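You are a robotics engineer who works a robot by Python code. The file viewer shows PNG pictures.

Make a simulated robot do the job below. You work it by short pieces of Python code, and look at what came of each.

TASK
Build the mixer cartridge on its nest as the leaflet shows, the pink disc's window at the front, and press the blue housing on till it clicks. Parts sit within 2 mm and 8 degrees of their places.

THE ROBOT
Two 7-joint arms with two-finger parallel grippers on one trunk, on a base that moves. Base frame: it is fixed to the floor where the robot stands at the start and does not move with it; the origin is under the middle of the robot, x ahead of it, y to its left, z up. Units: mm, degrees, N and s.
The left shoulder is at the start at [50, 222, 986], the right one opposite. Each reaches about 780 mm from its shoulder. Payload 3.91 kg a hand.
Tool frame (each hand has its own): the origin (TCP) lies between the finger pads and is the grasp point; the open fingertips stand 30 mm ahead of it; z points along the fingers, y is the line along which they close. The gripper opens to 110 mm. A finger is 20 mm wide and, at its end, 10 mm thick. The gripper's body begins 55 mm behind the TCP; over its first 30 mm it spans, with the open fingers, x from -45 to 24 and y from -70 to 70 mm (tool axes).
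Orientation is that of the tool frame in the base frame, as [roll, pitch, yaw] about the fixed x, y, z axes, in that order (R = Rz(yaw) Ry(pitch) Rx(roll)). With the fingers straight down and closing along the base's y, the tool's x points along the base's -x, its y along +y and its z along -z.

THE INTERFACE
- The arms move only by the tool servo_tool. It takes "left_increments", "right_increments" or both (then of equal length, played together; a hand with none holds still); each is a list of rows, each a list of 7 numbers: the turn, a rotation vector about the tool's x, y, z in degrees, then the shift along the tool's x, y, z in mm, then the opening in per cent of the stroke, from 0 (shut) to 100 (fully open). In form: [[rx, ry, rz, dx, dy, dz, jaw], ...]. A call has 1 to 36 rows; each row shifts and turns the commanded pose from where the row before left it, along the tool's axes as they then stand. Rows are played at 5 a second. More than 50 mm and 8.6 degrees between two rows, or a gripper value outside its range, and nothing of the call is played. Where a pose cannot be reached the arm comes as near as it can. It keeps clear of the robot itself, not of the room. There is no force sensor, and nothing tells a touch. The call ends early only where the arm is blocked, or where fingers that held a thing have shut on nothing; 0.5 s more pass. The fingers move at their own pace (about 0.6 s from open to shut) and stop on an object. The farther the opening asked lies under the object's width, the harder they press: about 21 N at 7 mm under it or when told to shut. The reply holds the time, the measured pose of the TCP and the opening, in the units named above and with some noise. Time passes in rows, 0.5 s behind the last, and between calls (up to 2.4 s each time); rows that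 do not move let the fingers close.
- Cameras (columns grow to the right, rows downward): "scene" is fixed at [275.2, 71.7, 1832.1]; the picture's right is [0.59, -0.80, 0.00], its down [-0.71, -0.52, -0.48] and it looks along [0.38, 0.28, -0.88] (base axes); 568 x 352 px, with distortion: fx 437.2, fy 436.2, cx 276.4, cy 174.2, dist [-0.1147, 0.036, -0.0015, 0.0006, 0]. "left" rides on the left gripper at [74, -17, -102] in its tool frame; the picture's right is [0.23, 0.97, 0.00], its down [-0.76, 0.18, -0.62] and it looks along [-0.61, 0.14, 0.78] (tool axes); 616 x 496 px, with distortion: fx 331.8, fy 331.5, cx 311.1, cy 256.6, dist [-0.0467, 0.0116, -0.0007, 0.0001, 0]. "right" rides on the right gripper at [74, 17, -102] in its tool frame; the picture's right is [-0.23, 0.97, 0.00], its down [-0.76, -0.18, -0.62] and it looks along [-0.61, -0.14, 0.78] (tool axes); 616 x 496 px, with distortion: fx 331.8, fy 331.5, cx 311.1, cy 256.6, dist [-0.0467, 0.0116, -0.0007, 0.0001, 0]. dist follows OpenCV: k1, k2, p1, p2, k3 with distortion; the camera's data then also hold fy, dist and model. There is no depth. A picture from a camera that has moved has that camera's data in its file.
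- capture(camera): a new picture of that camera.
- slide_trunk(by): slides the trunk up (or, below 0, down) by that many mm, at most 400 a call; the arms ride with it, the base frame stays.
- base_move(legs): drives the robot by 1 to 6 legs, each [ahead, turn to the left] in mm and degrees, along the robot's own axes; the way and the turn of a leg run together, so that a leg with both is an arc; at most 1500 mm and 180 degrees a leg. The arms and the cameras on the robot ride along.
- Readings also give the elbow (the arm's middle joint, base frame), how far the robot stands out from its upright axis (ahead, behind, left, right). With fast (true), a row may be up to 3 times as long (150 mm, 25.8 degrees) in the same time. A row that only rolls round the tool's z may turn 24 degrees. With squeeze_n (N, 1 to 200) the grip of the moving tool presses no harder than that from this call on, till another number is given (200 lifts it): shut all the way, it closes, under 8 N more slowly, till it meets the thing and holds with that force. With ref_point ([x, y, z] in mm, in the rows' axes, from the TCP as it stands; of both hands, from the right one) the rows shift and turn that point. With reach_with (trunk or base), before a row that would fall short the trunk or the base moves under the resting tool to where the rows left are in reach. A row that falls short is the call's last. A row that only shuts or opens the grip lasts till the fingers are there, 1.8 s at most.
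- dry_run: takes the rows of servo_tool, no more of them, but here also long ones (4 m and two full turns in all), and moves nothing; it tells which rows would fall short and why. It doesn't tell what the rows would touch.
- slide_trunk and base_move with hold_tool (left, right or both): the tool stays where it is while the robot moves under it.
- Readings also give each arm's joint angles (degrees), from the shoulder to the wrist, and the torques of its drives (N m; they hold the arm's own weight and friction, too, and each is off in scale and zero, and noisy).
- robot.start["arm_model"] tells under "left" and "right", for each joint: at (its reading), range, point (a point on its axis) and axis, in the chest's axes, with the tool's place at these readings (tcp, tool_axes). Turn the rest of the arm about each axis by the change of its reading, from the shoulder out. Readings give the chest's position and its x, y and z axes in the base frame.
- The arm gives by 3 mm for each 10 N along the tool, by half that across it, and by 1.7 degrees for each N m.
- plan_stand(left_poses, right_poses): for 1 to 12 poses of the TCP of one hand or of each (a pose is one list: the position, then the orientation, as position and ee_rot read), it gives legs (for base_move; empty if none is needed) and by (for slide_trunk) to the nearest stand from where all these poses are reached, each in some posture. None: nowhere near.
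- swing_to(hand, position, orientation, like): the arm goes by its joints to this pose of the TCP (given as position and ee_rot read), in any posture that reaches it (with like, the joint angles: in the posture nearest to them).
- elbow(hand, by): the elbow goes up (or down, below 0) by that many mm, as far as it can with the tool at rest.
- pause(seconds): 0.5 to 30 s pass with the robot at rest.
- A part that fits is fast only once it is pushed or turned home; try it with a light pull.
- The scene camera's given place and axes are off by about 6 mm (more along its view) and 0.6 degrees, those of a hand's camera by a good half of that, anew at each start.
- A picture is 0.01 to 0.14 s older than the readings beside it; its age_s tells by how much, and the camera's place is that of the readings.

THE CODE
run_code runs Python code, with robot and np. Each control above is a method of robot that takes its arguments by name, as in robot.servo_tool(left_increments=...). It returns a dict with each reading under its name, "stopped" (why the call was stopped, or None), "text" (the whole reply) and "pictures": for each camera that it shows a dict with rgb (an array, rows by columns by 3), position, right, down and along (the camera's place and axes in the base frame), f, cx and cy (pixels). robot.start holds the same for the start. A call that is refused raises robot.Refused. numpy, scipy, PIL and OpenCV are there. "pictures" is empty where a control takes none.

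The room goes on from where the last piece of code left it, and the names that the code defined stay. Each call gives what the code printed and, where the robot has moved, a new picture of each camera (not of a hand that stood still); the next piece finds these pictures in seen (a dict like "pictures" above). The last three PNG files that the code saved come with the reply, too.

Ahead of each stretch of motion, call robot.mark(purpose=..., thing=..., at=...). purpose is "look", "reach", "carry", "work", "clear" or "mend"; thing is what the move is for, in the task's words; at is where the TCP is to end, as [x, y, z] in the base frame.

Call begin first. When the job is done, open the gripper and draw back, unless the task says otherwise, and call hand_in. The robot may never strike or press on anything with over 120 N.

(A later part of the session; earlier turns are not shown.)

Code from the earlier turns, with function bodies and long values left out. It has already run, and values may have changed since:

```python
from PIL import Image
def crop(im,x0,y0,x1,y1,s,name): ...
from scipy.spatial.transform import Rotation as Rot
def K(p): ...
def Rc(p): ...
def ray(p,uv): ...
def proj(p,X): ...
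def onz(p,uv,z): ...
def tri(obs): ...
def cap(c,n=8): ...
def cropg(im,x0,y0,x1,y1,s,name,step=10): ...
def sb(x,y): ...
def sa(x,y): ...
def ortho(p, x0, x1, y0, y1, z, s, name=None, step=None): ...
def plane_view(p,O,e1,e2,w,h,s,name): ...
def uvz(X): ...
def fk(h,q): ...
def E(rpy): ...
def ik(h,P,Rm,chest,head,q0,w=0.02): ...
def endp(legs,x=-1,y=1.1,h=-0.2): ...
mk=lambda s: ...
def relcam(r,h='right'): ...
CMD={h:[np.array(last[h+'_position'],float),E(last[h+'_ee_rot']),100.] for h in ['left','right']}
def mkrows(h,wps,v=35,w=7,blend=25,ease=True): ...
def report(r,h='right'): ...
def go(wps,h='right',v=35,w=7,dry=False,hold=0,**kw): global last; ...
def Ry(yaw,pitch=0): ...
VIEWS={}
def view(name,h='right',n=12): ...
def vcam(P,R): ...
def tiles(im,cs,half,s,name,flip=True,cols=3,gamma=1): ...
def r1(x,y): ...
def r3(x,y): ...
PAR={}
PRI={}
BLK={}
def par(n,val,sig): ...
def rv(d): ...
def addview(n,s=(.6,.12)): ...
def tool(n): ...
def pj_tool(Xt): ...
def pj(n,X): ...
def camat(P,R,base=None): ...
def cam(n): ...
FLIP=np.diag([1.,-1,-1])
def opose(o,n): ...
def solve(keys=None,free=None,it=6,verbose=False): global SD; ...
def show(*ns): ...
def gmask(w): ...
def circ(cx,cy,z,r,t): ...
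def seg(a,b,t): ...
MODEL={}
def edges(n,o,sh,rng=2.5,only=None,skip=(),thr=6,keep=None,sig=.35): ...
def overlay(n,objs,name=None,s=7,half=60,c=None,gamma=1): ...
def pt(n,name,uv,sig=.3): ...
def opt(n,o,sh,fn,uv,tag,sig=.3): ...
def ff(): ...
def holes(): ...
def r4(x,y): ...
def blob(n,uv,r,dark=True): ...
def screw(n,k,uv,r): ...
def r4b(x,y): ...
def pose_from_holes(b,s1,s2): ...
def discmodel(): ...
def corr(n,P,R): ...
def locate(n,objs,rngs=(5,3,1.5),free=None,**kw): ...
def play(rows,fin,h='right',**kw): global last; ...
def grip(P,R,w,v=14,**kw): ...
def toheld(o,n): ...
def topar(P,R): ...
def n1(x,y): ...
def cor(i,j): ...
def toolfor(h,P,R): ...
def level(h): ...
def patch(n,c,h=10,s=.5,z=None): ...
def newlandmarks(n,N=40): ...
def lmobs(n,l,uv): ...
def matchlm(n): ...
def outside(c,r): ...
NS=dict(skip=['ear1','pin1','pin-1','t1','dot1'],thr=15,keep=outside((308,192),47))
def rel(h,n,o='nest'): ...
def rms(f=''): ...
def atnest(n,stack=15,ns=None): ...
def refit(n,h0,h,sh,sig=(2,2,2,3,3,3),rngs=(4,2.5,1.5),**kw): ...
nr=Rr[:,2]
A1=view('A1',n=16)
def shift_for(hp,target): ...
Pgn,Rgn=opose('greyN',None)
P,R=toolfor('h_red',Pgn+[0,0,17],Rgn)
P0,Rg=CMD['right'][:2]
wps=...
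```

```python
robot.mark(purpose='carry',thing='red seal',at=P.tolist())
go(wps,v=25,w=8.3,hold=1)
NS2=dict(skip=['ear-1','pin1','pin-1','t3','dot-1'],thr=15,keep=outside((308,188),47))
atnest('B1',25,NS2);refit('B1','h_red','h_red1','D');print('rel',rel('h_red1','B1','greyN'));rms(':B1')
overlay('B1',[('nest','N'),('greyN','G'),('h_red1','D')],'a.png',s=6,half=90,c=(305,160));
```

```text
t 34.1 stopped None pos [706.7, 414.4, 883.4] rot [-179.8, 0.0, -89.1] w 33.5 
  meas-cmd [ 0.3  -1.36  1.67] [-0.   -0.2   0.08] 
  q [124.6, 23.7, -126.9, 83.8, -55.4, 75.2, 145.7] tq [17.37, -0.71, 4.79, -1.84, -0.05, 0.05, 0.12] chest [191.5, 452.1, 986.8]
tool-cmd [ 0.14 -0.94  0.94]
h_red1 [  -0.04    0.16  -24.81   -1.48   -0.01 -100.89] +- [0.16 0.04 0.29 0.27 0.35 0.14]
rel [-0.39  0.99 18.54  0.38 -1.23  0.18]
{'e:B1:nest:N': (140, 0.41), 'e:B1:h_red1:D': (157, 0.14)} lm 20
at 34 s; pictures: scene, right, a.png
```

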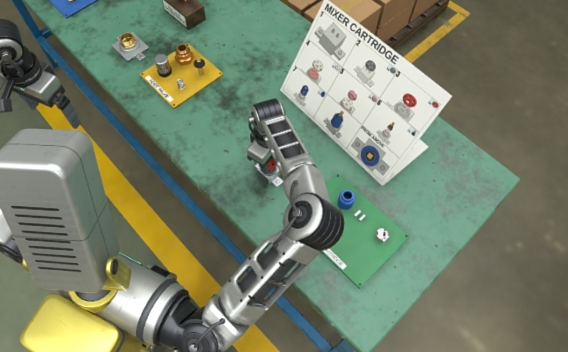

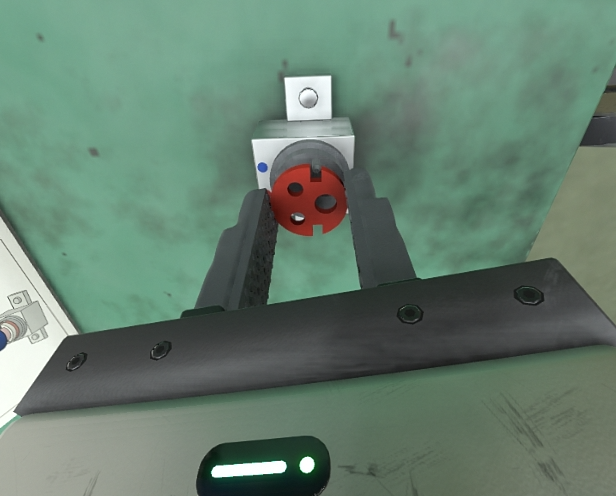

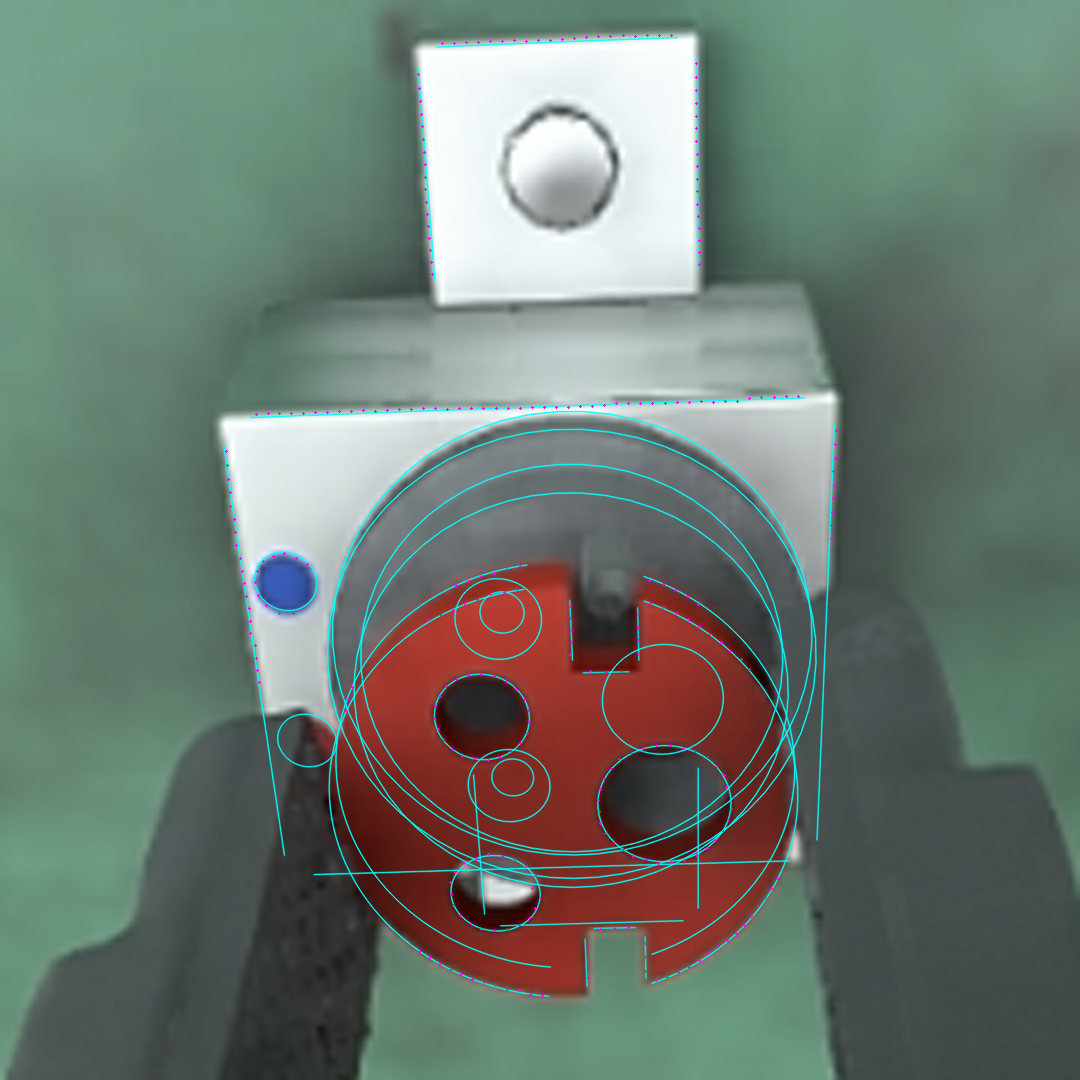

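```python
def ov(x,y,s=6,half=90,c=(305,160)): return (c[0]-half+(x+.5)/s-.5,c[1]-half+(y+.5)/s-.5)
opt('B1','greyN','G',lambda s:[s[9],s[10],s[11]],ov(607,598),'p2',.3)
opt('N4','greyN','G',lambda s:[s[9],s[10],s[11]],ov(514,923,5,100),'p2',.3)
opt('N2','h_grey','G',lambda s:[s[9],-s[10],s[11]],(220+438.5/6-.5,70+713.5/6-.5),'p1',.2)
opt('N2','h_grey','G',lambda s:[s[9],s[10],s[11]],(220+529.5/6-.5,70+1022.5/6-.5),'p2',.3)
solve();matchlm('B1');print(newlandmarks('B1'),[matchlm(n) for n in ['R1','N1','N2']])
for i in range(2):
    edges('B1','nest','N',1.5,**NS2);edges('B1','greyN','G',1.5,only=['fb'],thr=20);solve()
show('he','bias','zb','nest','N','G','greyN','h_red1');print(rel('greyN','N4'));print('rel',rel('h_red1','B1','greyN'));rms(':B1');print(tool('B1')[0]-CMD['right'][0])
tiles(VIEWS['B1']['rgb'],[(310,175)],45,11,'a.png',flip=False,cols=1,gamma=.6)
```

```text
15 [40, 10, 17]
he [-1.79  0.83 -2.74  0.14 -0.34 -0.12] +- [0.21 0.15 0.42 0.04 0.05 0.05]
bias [0.08] +- [0.02]
zb [799.35] +- [0.47]
nest [706.37 416.18 829.05  -0.01   0.01 169.91] +- [0.23 0.22 0.47 0.02 0.02 0.06]
N [21.5  21.45 28.4  11.59 43.42 24.18 24.01  7.47  2.62  5.5   7.52  7.69
  1.78 27.52  0.03] +- [0.06 0.03 2.2  0.02 0.05 0.14 0.07 0.05 0.03 0.01 0.04 0.12 0.04 0.06
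 0.06]
G [17.71  7.5   4.94  5.5   7.51  3.44 20.5   5.94  9.96  3.45 13.22  9.27] +- [0.02 0.01 0.01 0.01 0.01 0.01 0.03 0.04 0.07 0.06 0.06 0.11]
greyN [706.53 415.84 839.13   0.01   0.   169.91] +- [0.23 0.23 0.47 0.05 0.05 0.18]
h_red1 [  -0.      0.14  -24.81   -1.47   -0.02 -100.9 ] +- [0.24 0.08 0.51 0.27 0.37 0.15]
[-0.21  0.31 10.08 -0.02  0.   -0.  ]
rel [-0.41  1.33 18.68  0.24 -1.28  0.02]
{'e:B1:nest:N': (140, 0.27), 'e:B1:h_red1:D': (157, 0.12), 'q:B1:greyN:p2': (2, 0.55), 'e:B1:greyN:G': (16, 0.23)} lm 35
[ 0.09 -1.33  0.88]
at 34 s; pictures: a.png
```

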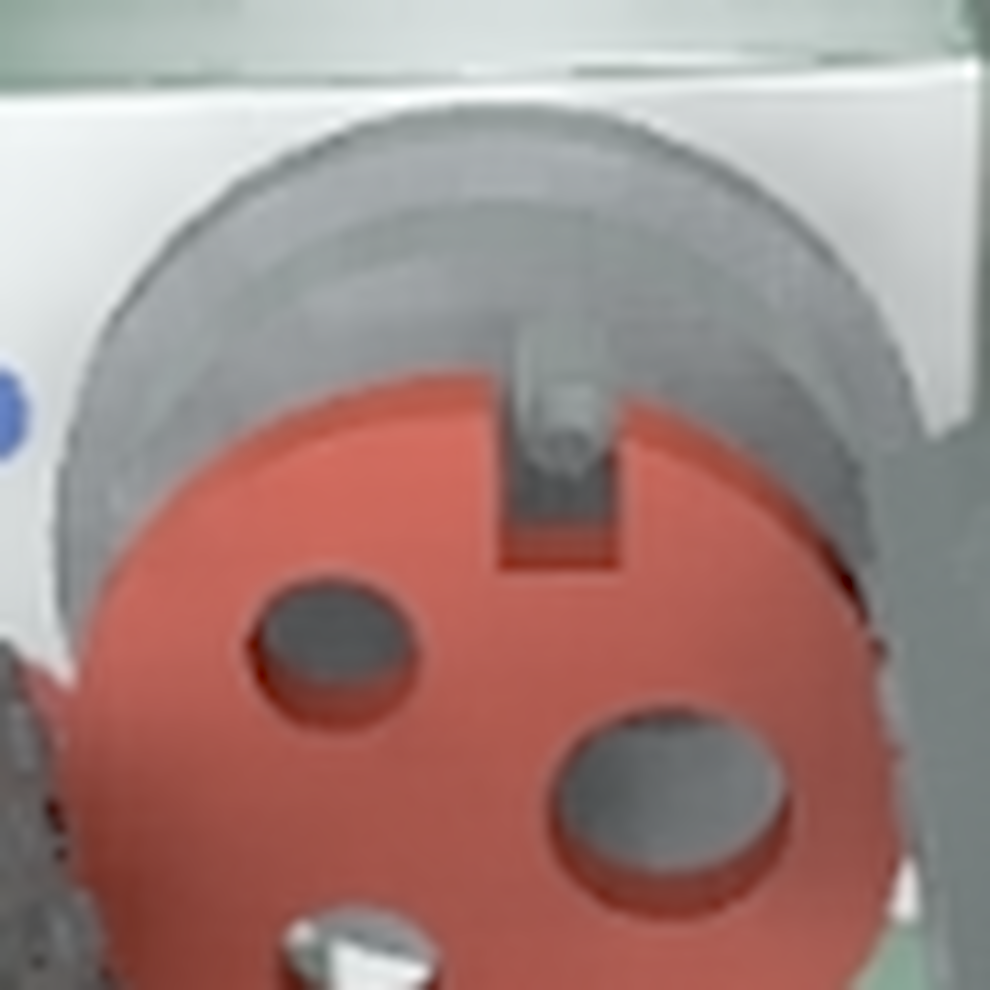

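```python
def nudge(d,dz,dyaw=0,v=3,hold=1,**kw):
    """d: offset to remove, in the nest's axes"""
    Rn=opose('nest',None)[1];P=CMD['right'][0]-Rn@np.r_[d[0],d[1],0];R=rv([0,0,-dyaw])@CMD['right'][1]
    z1=max(dz,-2.5)
    wps=[(P+[0,0,z1],R,None)]+([(P+[0,0,dz],R,None)] if dz<z1 else [])
    return wps
wps=nudge([-.4,1.15],-4.5)
robot.mark(purpose='carry',thing='red seal',at=wps[-1][0].tolist())
go(wps,v=3)
atnest('B2',25,NS2);refit('B2','h_red1','h_red2','D');print('rel',rel('h_red2','B2','greyN'));rms(':B2')
overlay('B2',[('nest','N'),('h_red2','D')],'a.png',s=8,half=60,c=(308,185),gamma=.7);
```

```text
t 34.9 stopped None pos [706.2, 415.4, 878.5] rot [-179.8, 0.0, -89.1] w 33.5 
  meas-cmd [-0.01 -1.56  1.27] [-0.   -0.2   0.08] 
  q [124.2, 23.6, -127.0, 84.1, -55.7, 74.7, 145.9] tq [17.76, -0.85, 4.77, -1.57, -0.04, -0.06, 0.19] chest [191.6, 452.1, 986.8]
tool-cmd [-0.24 -1.72  1.2 ]
h_red2 [   0.01    0.14  -24.77   -1.58   -0.04 -100.87] +- [0.16 0.04 0.29 0.27 0.35 0.14]
rel [ 0.26  0.66 14.53  0.33 -1.41  0.11]
{'e:B2:nest:N': (145, 0.25), 'e:B2:h_red2:D': (158, 0.13)} lm 32
at 35 s; pictures: scene, right, a.png
```

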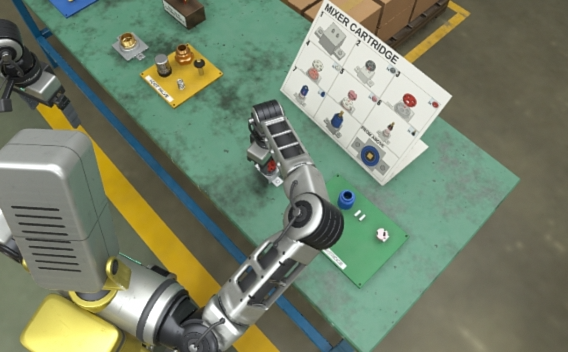

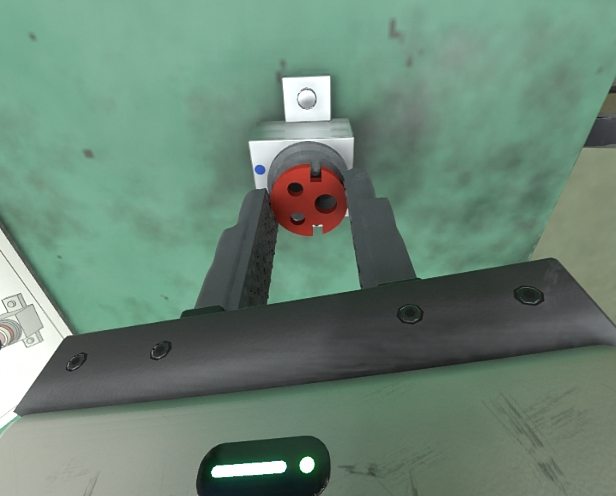

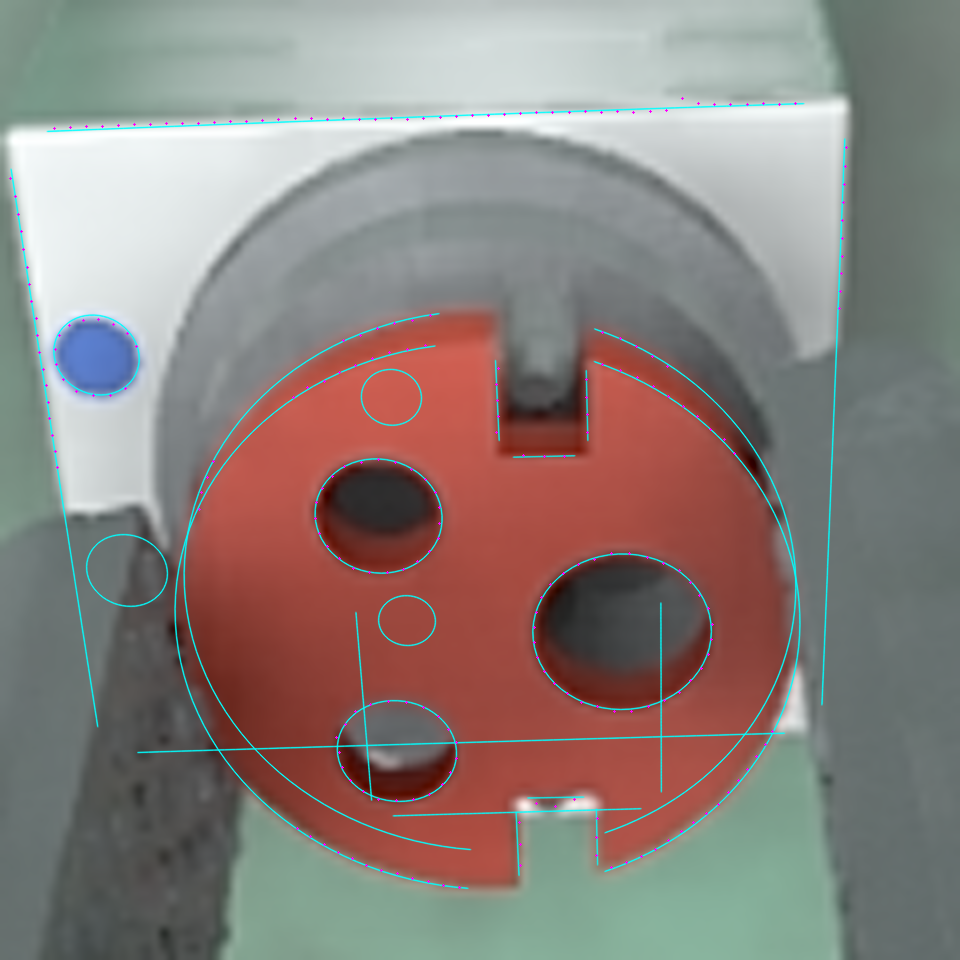

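```python
wps=nudge([.2,.45],-10.5)
robot.mark(purpose='carry',thing='red seal',at=wps[-1][0].tolist())
go(wps,v=3)
atnest('B3',25,NS2);refit('B3','h_red2','h_red3','D');print('rel',rel('h_red3','B3','greyN'));rms(':B3')
overlay('B3',[('h_red3','D')],'a.png',s=8,half=60,c=(308,185),gamma=.7);
```

```text
t 36.1 stopped None pos [706.2, 415.6, 870.9] rot [-179.7, 0.1, -89.1] w 33.5 
  meas-cmd [-0.28 -1.77  4.17] [ 0.1  -0.3   0.08] 
  q [123.4, 23.5, -127.3, 84.4, -56.2, 73.5, 146.3] tq [14.91, -0.94, 3.84, -0.67, -0.03, -0.02, 0.21] chest [191.4, 452.2, 986.9]
tool-cmd [-0.   -0.89  3.04]
h_red3 [   0.06    0.14  -24.68   -1.57   -0.16 -100.88] +- [0.15 0.04 0.29 0.27 0.35 0.14]
rel [-0.07 -0.66  5.96  0.31 -1.32  0.09]
{'e:B3:nest:N': (134, 0.18), 'e:B3:h_red3:D': (160, 0.15)} lm 29
at 36 s; pictures: scene, right, a.png
```

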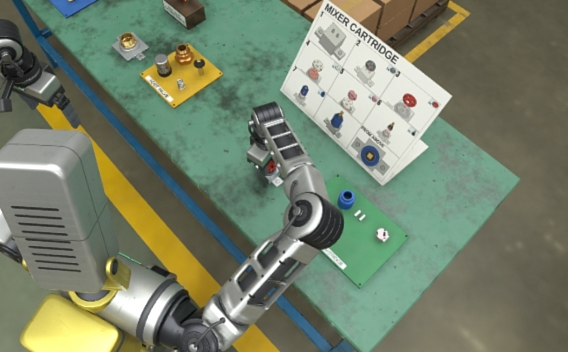

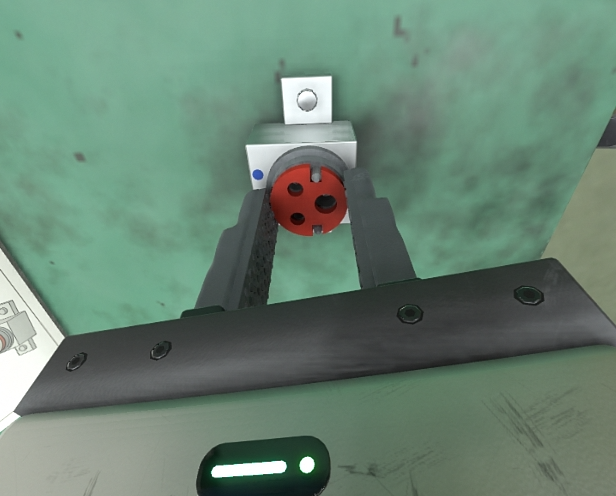

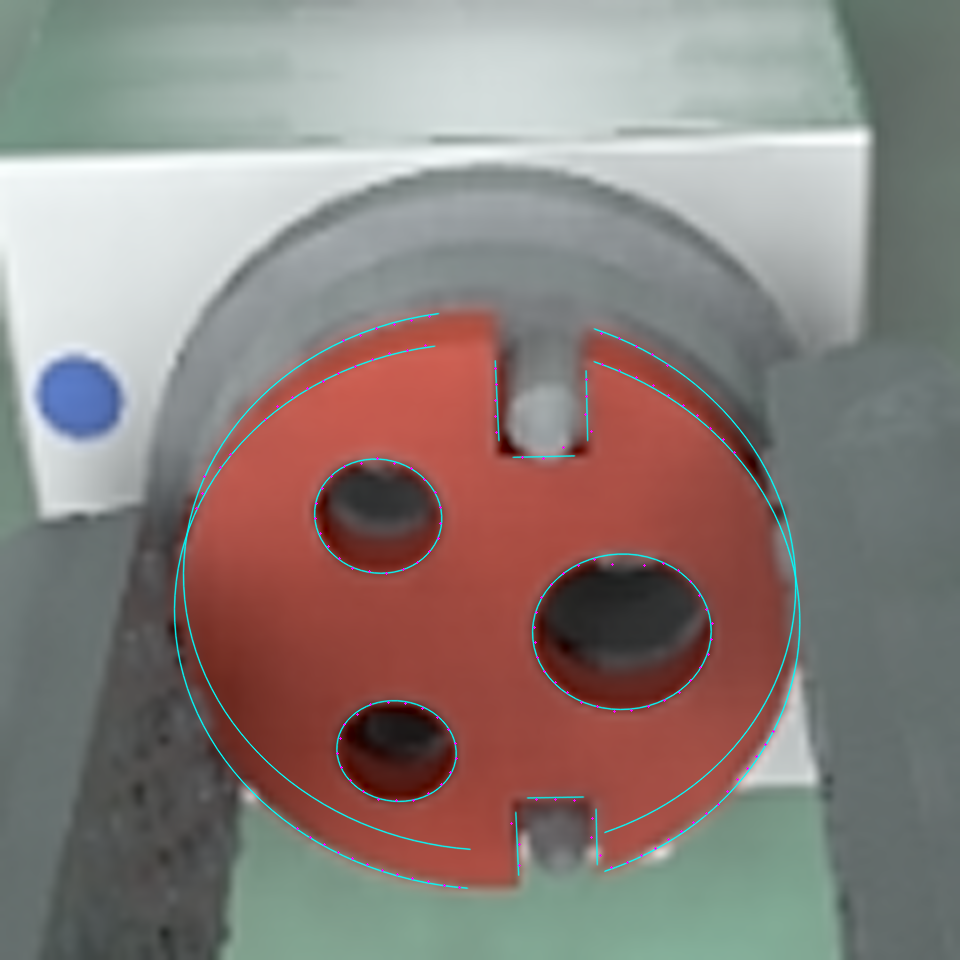

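```python
P=CMD['right'][0]+[0,0,1.5]
robot.mark(purpose='clear',thing='red seal',at=P.tolist())
rows,fin=mkrows('right',[(P,None,46)]);play(rows,fin)
atnest('B4',25,NS2);refit('B4',topar(*opose('h_red3','B3')),'redN','D');print('rel',rel('redN','B4','greyN'));rms(':B4')
overlay('B4',[('redN','D')],'a.png',s=8,half=60,c=(308,185),gamma=.7);
# white disc, first estimate
ortho(cam('R1'),650,720,215,285,821,10,'b.png',10);ortho(cam('R3'),650,720,215,285,821,10,'c.png',10);
```

```text
t 36.9 stopped None pos [705.8, 416.4, 869.1] rot [-179.7, 0.1, -89.1] w 46.3 
  meas-cmd [-0.68 -0.97  0.87] [ 0.1  -0.3   0.08] 
  q [123.3, 23.5, -127.3, 84.4, -56.3, 73.5, 146.3] tq [19.02, -0.58, 4.94, -1.81, 0.04, 0.08, 0.16] chest [191.5, 452.1, 986.8]
tool-cmd [-0.1  -0.89  0.97]
redN [705.76 416.42 843.35  -0.52   0.11 169.88] +- [0.03 0.1  0.19 0.27 0.23 0.13]
rel [ 0.86 -0.44  4.22  0.54 -0.01 -0.03]
{'e:B4:nest:N': (144, 0.25), 'e:B4:redN:D': (198, 0.12)} lm 28
at 37 s; pictures: scene, right, a.png, b.png, c.png
```

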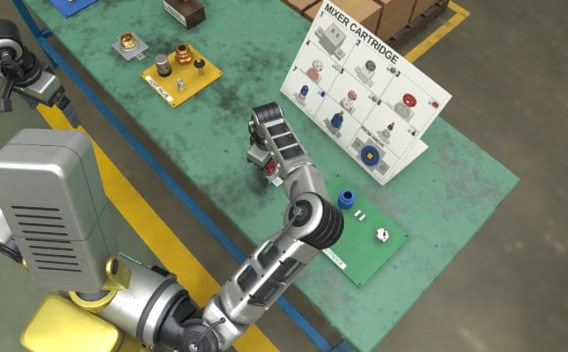

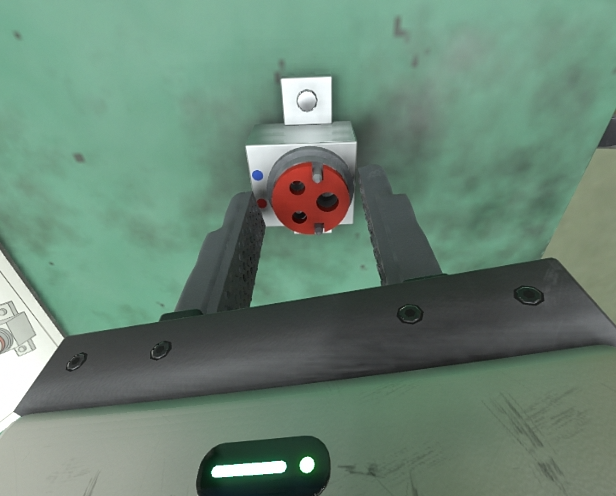

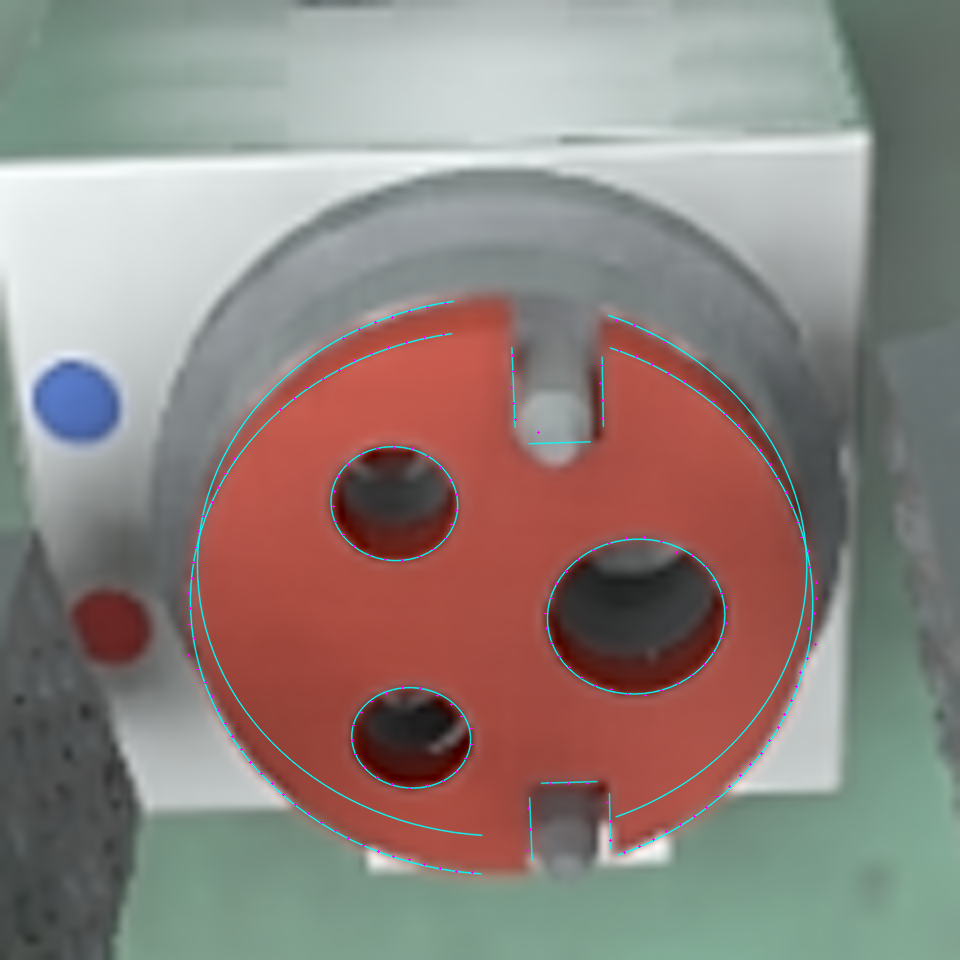

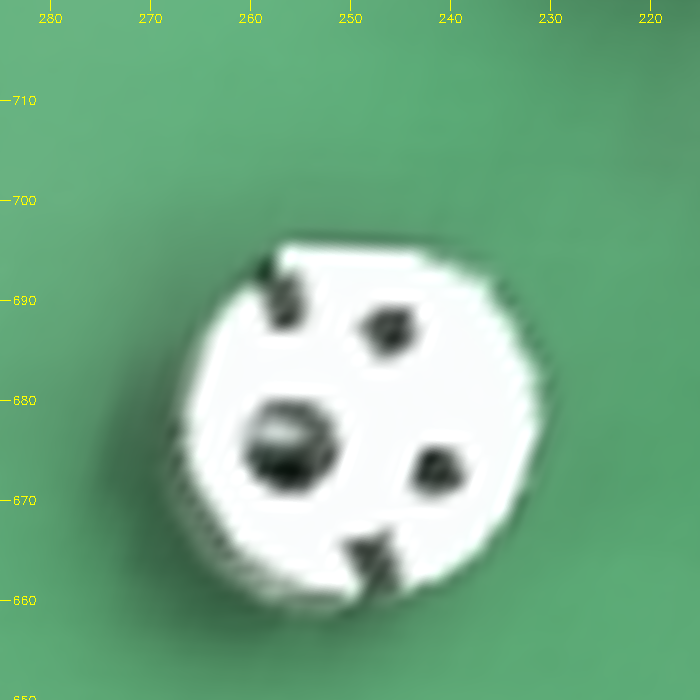

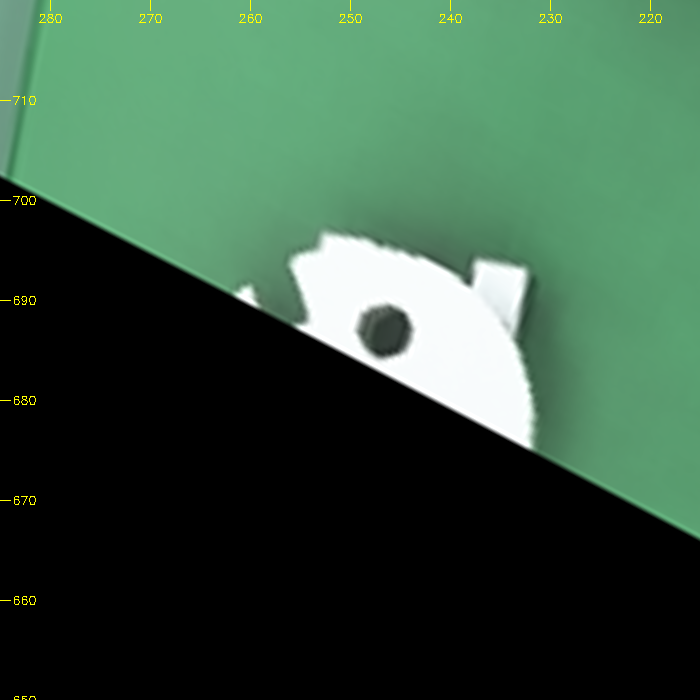

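```python
par('white',[678,249,821,0,0,110.5],[3,3,3,2,2,5])
par('W',[17.4,7.5,4.9,5.5,7.5,2.7,6,1.2,5.85,10.85],[.5,.015,.5,.015,.015,.5,1,.3,.3,.3]);MODEL['W']=discmodel()
for rng in(2,1.5): edges('R1','white','W',rng,only=['big','s1','s2']);edges('R3','white','W',rng,only=['s1','s2','rimb']);solve([k for k in BLK if ':white:' in k],free=['white','W'])
show('white','W')
Pw=PAR['white'][:3]+[0,0,25+12];Rw=Ry(PAR['white'][5]-90);P0=CMD['right'][0]
wps=[(P0+[0,0,22],None,None),(P0+[-4,-25,40],Ry(-70),None),(Pw+[3,20,45],Ry(5),None),(Pw+[0,0,18],Rw,None),(Pw,Rw,None)]
robot.mark(purpose='reach',thing='white disc',at=Pw.tolist())
go(wps,v=25,w=8.3)
C1=view('C1',n=16);addview('C1')
print(matchlm('C1'));overlay('C1',[('white','W')],'a.png',s=7,half=70);
```

```text
white [677.9  249.2  821.6    0.2   -0.99 109.01] +- [0.09 0.09 0.27 1.33 1.45 0.6 ]
W [17.45  7.5   4.77  5.5   7.5   2.68  6.    1.2   5.85 10.85] +- [0.1  0.01 0.15 0.01 0.01 0.06 1.   0.3  0.3  0.3 ]
t 40.5 stopped None pos [679.2, 247.8, 857.8] rot [-179.8, 0.0, 19.2] w 46.3 
  meas-cmd [ 1.3 -1.4 -0.8] [0.19 0.07 0.19] 
  q [123.1, 57.2, -121.4, 102.0, -73.5, 83.8, 31.3] tq [14.07, -6.24, 5.79, -0.48, 0.0, -0.05, 0.2] chest [191.6, 452.1, 986.7]
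11
at 41 s; pictures: scene, right, a.png
```

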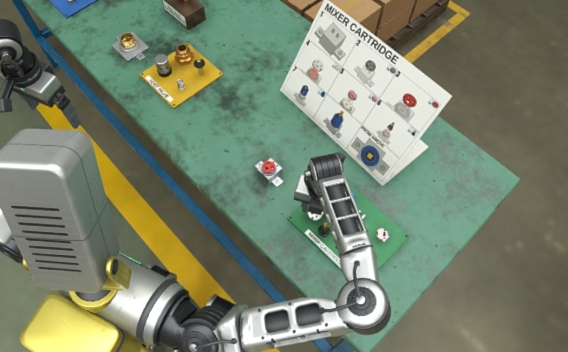

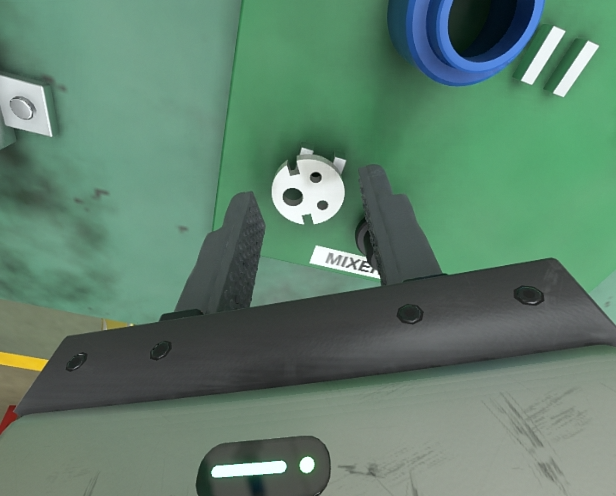

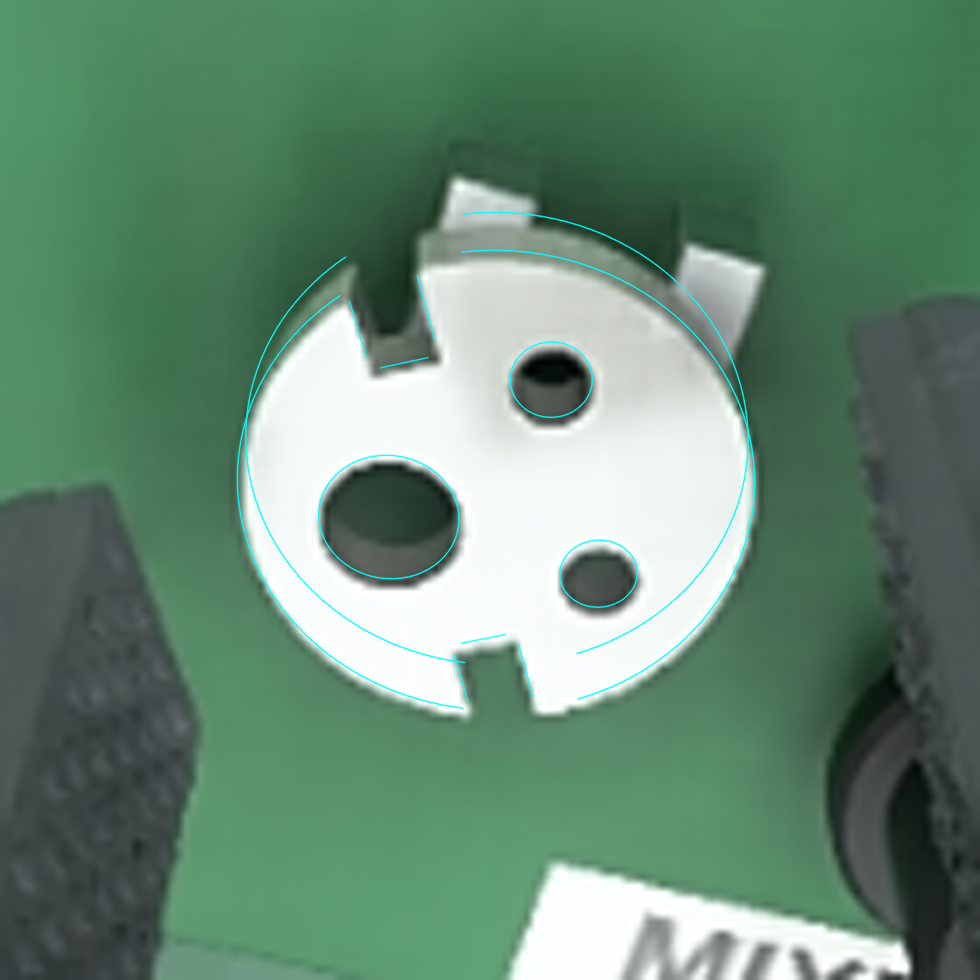

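```python
PRI['white'][1][3:5]=.1
for k in [k for k in BLK if ':h_red' in k and 'B1' not in k]: BLK.pop(k)
locate('C1',[('tray','T')],rngs=(3,1.5));matchlm('C1')
for rng in(3,1.5): edges('C1','white','W',rng);solve(it=4)
show('he','bias','white','W','tray');rms(':C1');print(toheld('white','C1'),tool('C1')[0]-CMD['right'][0]);print(PAR['rail'],PAR['s_top'],PAR['b_top'],PAR['p_win'],PAR['s_dot'])
```

```text
he [-1.61  0.91 -3.02  0.16 -0.34 -0.11] +- [0.17 0.13 0.38 0.03 0.04 0.05]
bias [0.09] +- [0.01]
white [677.9  249.24 821.48  -0.01  -0.02 109.21] +- [0.17 0.18 0.43 0.09 0.09 0.15]
W [17.36  7.5   4.93  5.5   7.5   2.71  6.07  1.19  5.85 10.91] +- [0.04 0.01 0.03 0.01 0.01 0.03 0.15 0.07 0.07 0.08]
tray [702.05 163.46 807.73   0.     0.   -10.06] +- [0.21 0.27 0.44 0.02 0.02 0.05]
{'e:C1:tray:T': (45, 0.12), 'e:C1:white:W': (185, 0.12)} lm 10
[ -1.3    0.96 -37.09  -0.14   0.04  89.99] [ 1.53 -0.52 -0.03]
[744.31 163.9  815.52] [681.07 177.08 859.11] [753.94 206.32 852.99] [732.22  79.86 823.76] [673.51 166.55 818.79]
at 41 s; pictures: none, as the robot has not moved
```

```python
P=shift_for(toheld('white','C1'),[0,0,-25.3])
robot.mark(purpose='reach',thing='white disc',at=P.tolist())
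grip(P,None,0,v=6,squeeze_n=14)
C2=view('C2',n=16);addview('C2');matchlm('C2');locate('C2',[('tray','T')],rngs=(3,1.5))
refit('C2',toheld('white','C2'),'h_white','W');print(toheld('white','C2'));rms(':C2')
overlay('C2',[('h_white','W')],'a.png',s=7,half=65);
```

```text
t 42.2 stopped None pos [675.8, 248.1, 848.0] rot [179.9, -0.1, 19.0] w 33.7 
  meas-cmd [-0.56 -1.58  1.19] [-0.06 -0.13 -0.01] 
  q [122.2, 57.7, -121.9, 103.4, -74.8, 82.6, 32.4] tq [14.15, -5.23, 6.05, -0.52, 0.09, 0.06, 0.1] chest [191.6, 452.1, 986.7]
h_white [  1.52   0.05 -25.89   0.19  -0.    90.15] +- [0.13 0.04 0.25 0.28 0.33 0.14]
[  1.53   0.2  -26.46   0.16   0.13  90.16]
{'e:C2:tray:T': (28, 0.07), 'e:C2:h_white:W': (158, 0.11)} lm 7
at 42 s; pictures: scene, right, a.png
```

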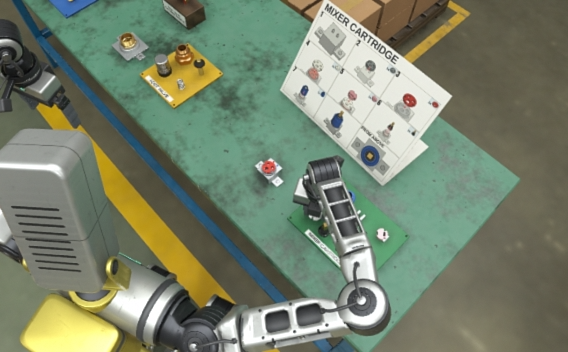

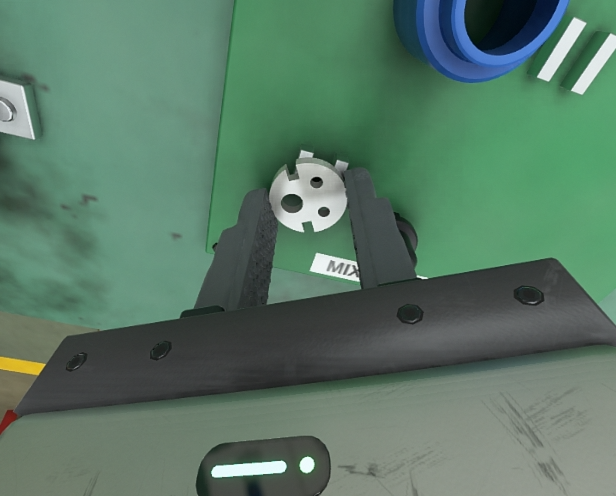

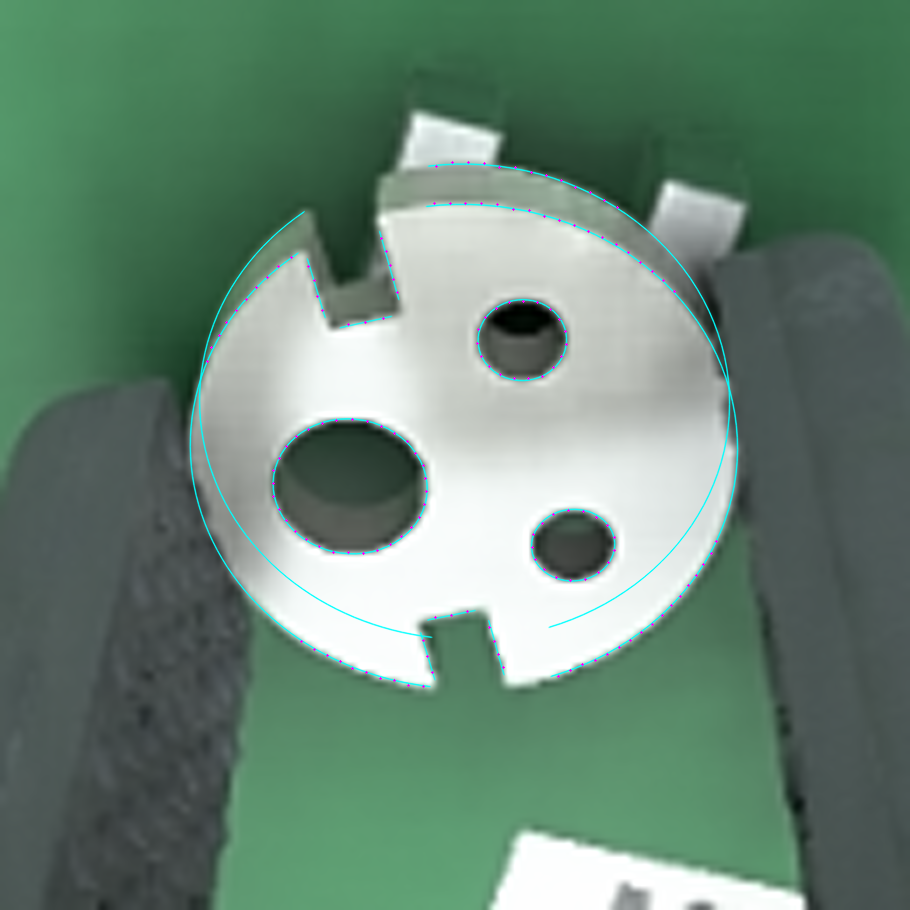

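```python
level('h_white');PAR['h_white'][2]=-26.1;BLK.pop('e:C2:h_white:W')
Pgn,Rgn=opose('greyN',None)
P,R=toolfor('h_white',Pgn+Rgn@[.4,0,19],Rgn);P0=CMD['right'][0]
wps=[(P0+[0,0,20],None,None),(P0+[4,25,48],Ry(30),None),(P+[-4,-28,22],Ry(72),None),(P+[0,0,10],R,None),(P,R,None)]
robot.mark(purpose='carry',thing='white disc',at=P.tolist())
go(wps,v=22,w=8,hold=1)
NS['keep']=outside((308,188),47)
atnest('D1',28);refit('D1','h_white','h_white1','W');print('rel',rel('h_white1','D1','greyN'));rms(':D1')
im=overlay('D1',[('nest','N'),('greyN','G'),('redN','D')],None,s=6,half=55,c=(308,180),gamma=.7)
Image.fromarray(np.hstack([im,overlay('D1',[],None,s=6,half=55,c=(308,180),gamma=.7)])).save('a.png')
```

```text
t 45.0 stopped None pos [706.4, 414.4, 885.1] rot [-180.0, -0.1, 79.6] w 33.7 
  meas-cmd [ 0.56 -0.1   0.79] [ 0.09 -0.02 -0.13] 
  q [114.7, 28.7, -110.2, 83.8, -67.7, 85.0, -17.9] tq [17.86, -0.24, 5.58, -1.09, 0.01, -0.03, 0.13] chest [191.6, 452.2, 985.8]
tool-cmd [-0.04 -0.29  0.65]
h_white1 [  1.53   0.04 -25.88   0.44  -0.12  90.14] +- [0.13 0.04 0.26 0.28 0.33 0.14]
rel [ 0.34  0.23 19.87 -0.25 -0.38 -0.18]
{'e:D1:nest:N': (148, 0.14), 'e:D1:h_white1:W': (155, 0.13)} lm 32
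at 45 s; pictures: scene, right, a.png
```

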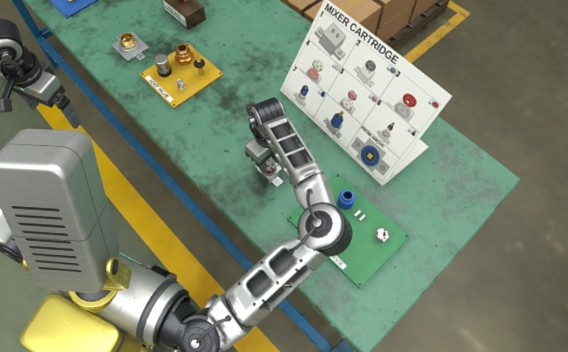

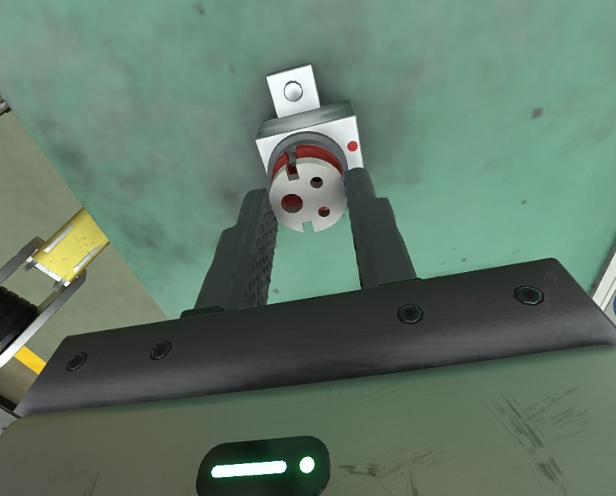

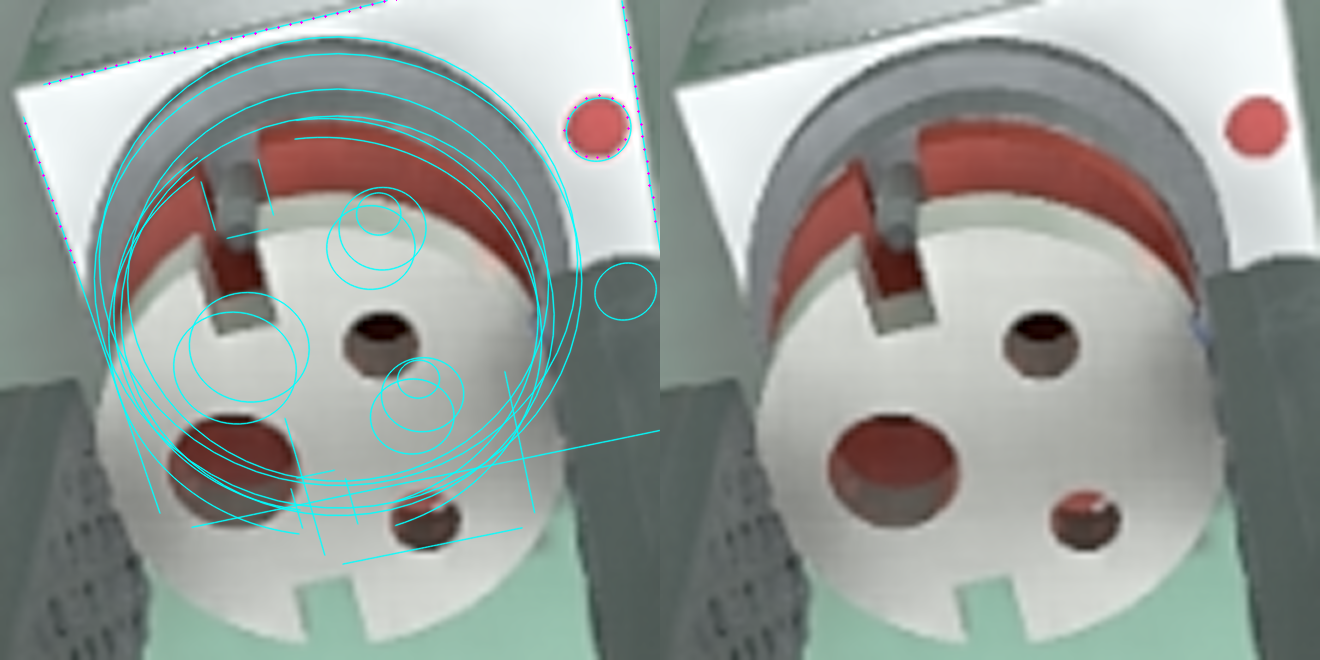

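```python
wps=nudge([-.1,.2],-10.4)
robot.mark(purpose='carry',thing='white disc',at=wps[-1][0].tolist())
go(wps,v=3)
atnest('D2',28);refit('D2','h_white1','h_white2','W');print('rel',rel('h_white2','D2','greyN'));rms(':D2')
overlay('D2',[],'a.png',s=8,half=60,c=(308,185),gamma=.8);
```

```text
t 46.3 stopped None pos [706.0, 413.8, 875.5] rot [179.9, -0.2, 79.6] w 33.7 
  meas-cmd [ 0.22 -0.91  1.59] [ 0.17 -0.14 -0.13] 
  q [113.8, 29.0, -110.5, 84.5, -68.5, 83.9, -17.5] tq [17.3, -0.4, 5.02, -0.46, -0.07, 0.07, 0.17] chest [191.4, 452.3, 985.8]
tool-cmd [-0.2  -0.86  1.12]
h_white2 [  1.58   0.02 -25.76   0.27  -0.14  90.13] +- [0.13 0.04 0.26 0.28 0.33 0.14]
rel [ 0.46  0.56 10.06 -0.28 -0.16 -0.24]
{'e:D2:nest:N': (149, 0.14), 'e:D2:h_white2:W': (157, 0.13)} lm 30
at 46 s; pictures: scene, right, a.png
```

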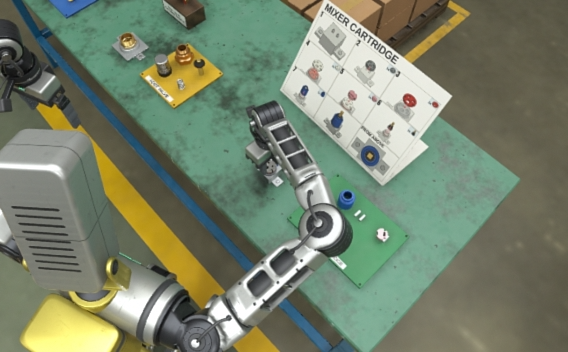

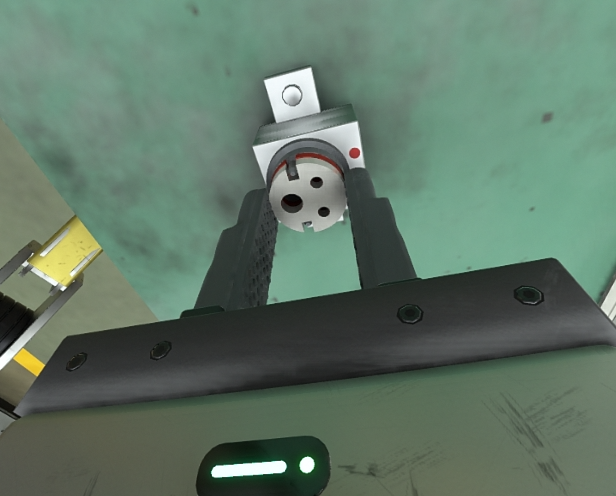

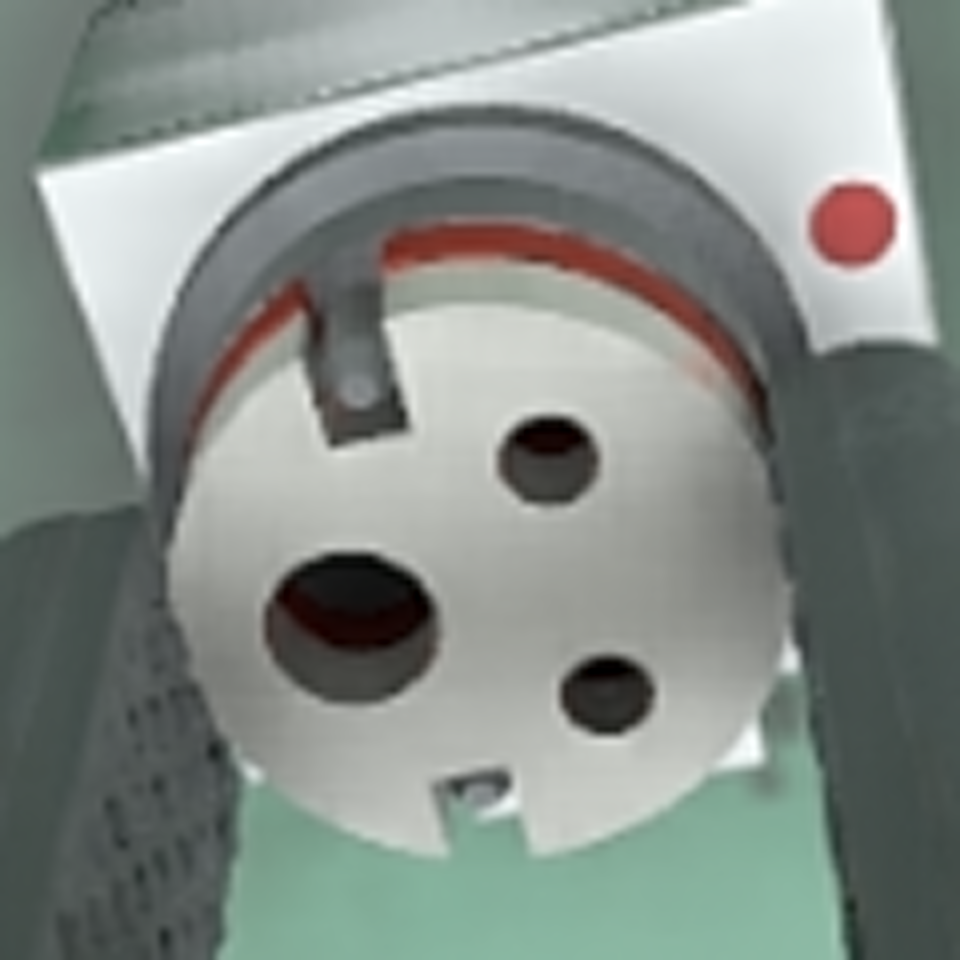

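```python
robot.mark(purpose='clear',thing='white disc',at=CMD['right'][0].tolist())
rows,fin=mkrows('right',[(CMD['right'][0],None,44)]);play(rows,fin)
atnest('D3',28);refit('D3',topar(*opose('h_white2','D2')),'whiteN','W');print('rel',rel('whiteN','D3','greyN'),rel('whiteN','D3'))
Image.fromarray(np.hstack([ortho(cam(n),705,755,58,108,823.5,10,None,10) for n in ['R3','R4','R1']])).save('a.png')
```

```text
t 46.9 stopped None pos [705.4, 412.8, 876.5] rot [179.9, -0.2, 79.6] w 43.4 
  meas-cmd [-0.38 -1.91  2.59] [ 0.17 -0.14 -0.13] 
  q [113.7, 29.1, -110.6, 84.6, -68.6, 83.8, -17.4] tq [19.2, -0.8, 5.63, -0.81, 0.04, -0.03, 0.16] chest [191.5, 452.2, 985.8]
tool-cmd [-0.29 -1.09  0.37]
whiteN [705.85 415.34 849.05   0.15   0.15 169.65] +- [0.04 0.08 0.17 0.27 0.24 0.14]
rel [ 0.5   0.7   9.84 -0.12 -0.17 -0.23] [ 0.28  1.02 19.93 -0.14 -0.16 -0.23]
at 47 s; pictures: scene, right, a.png
```

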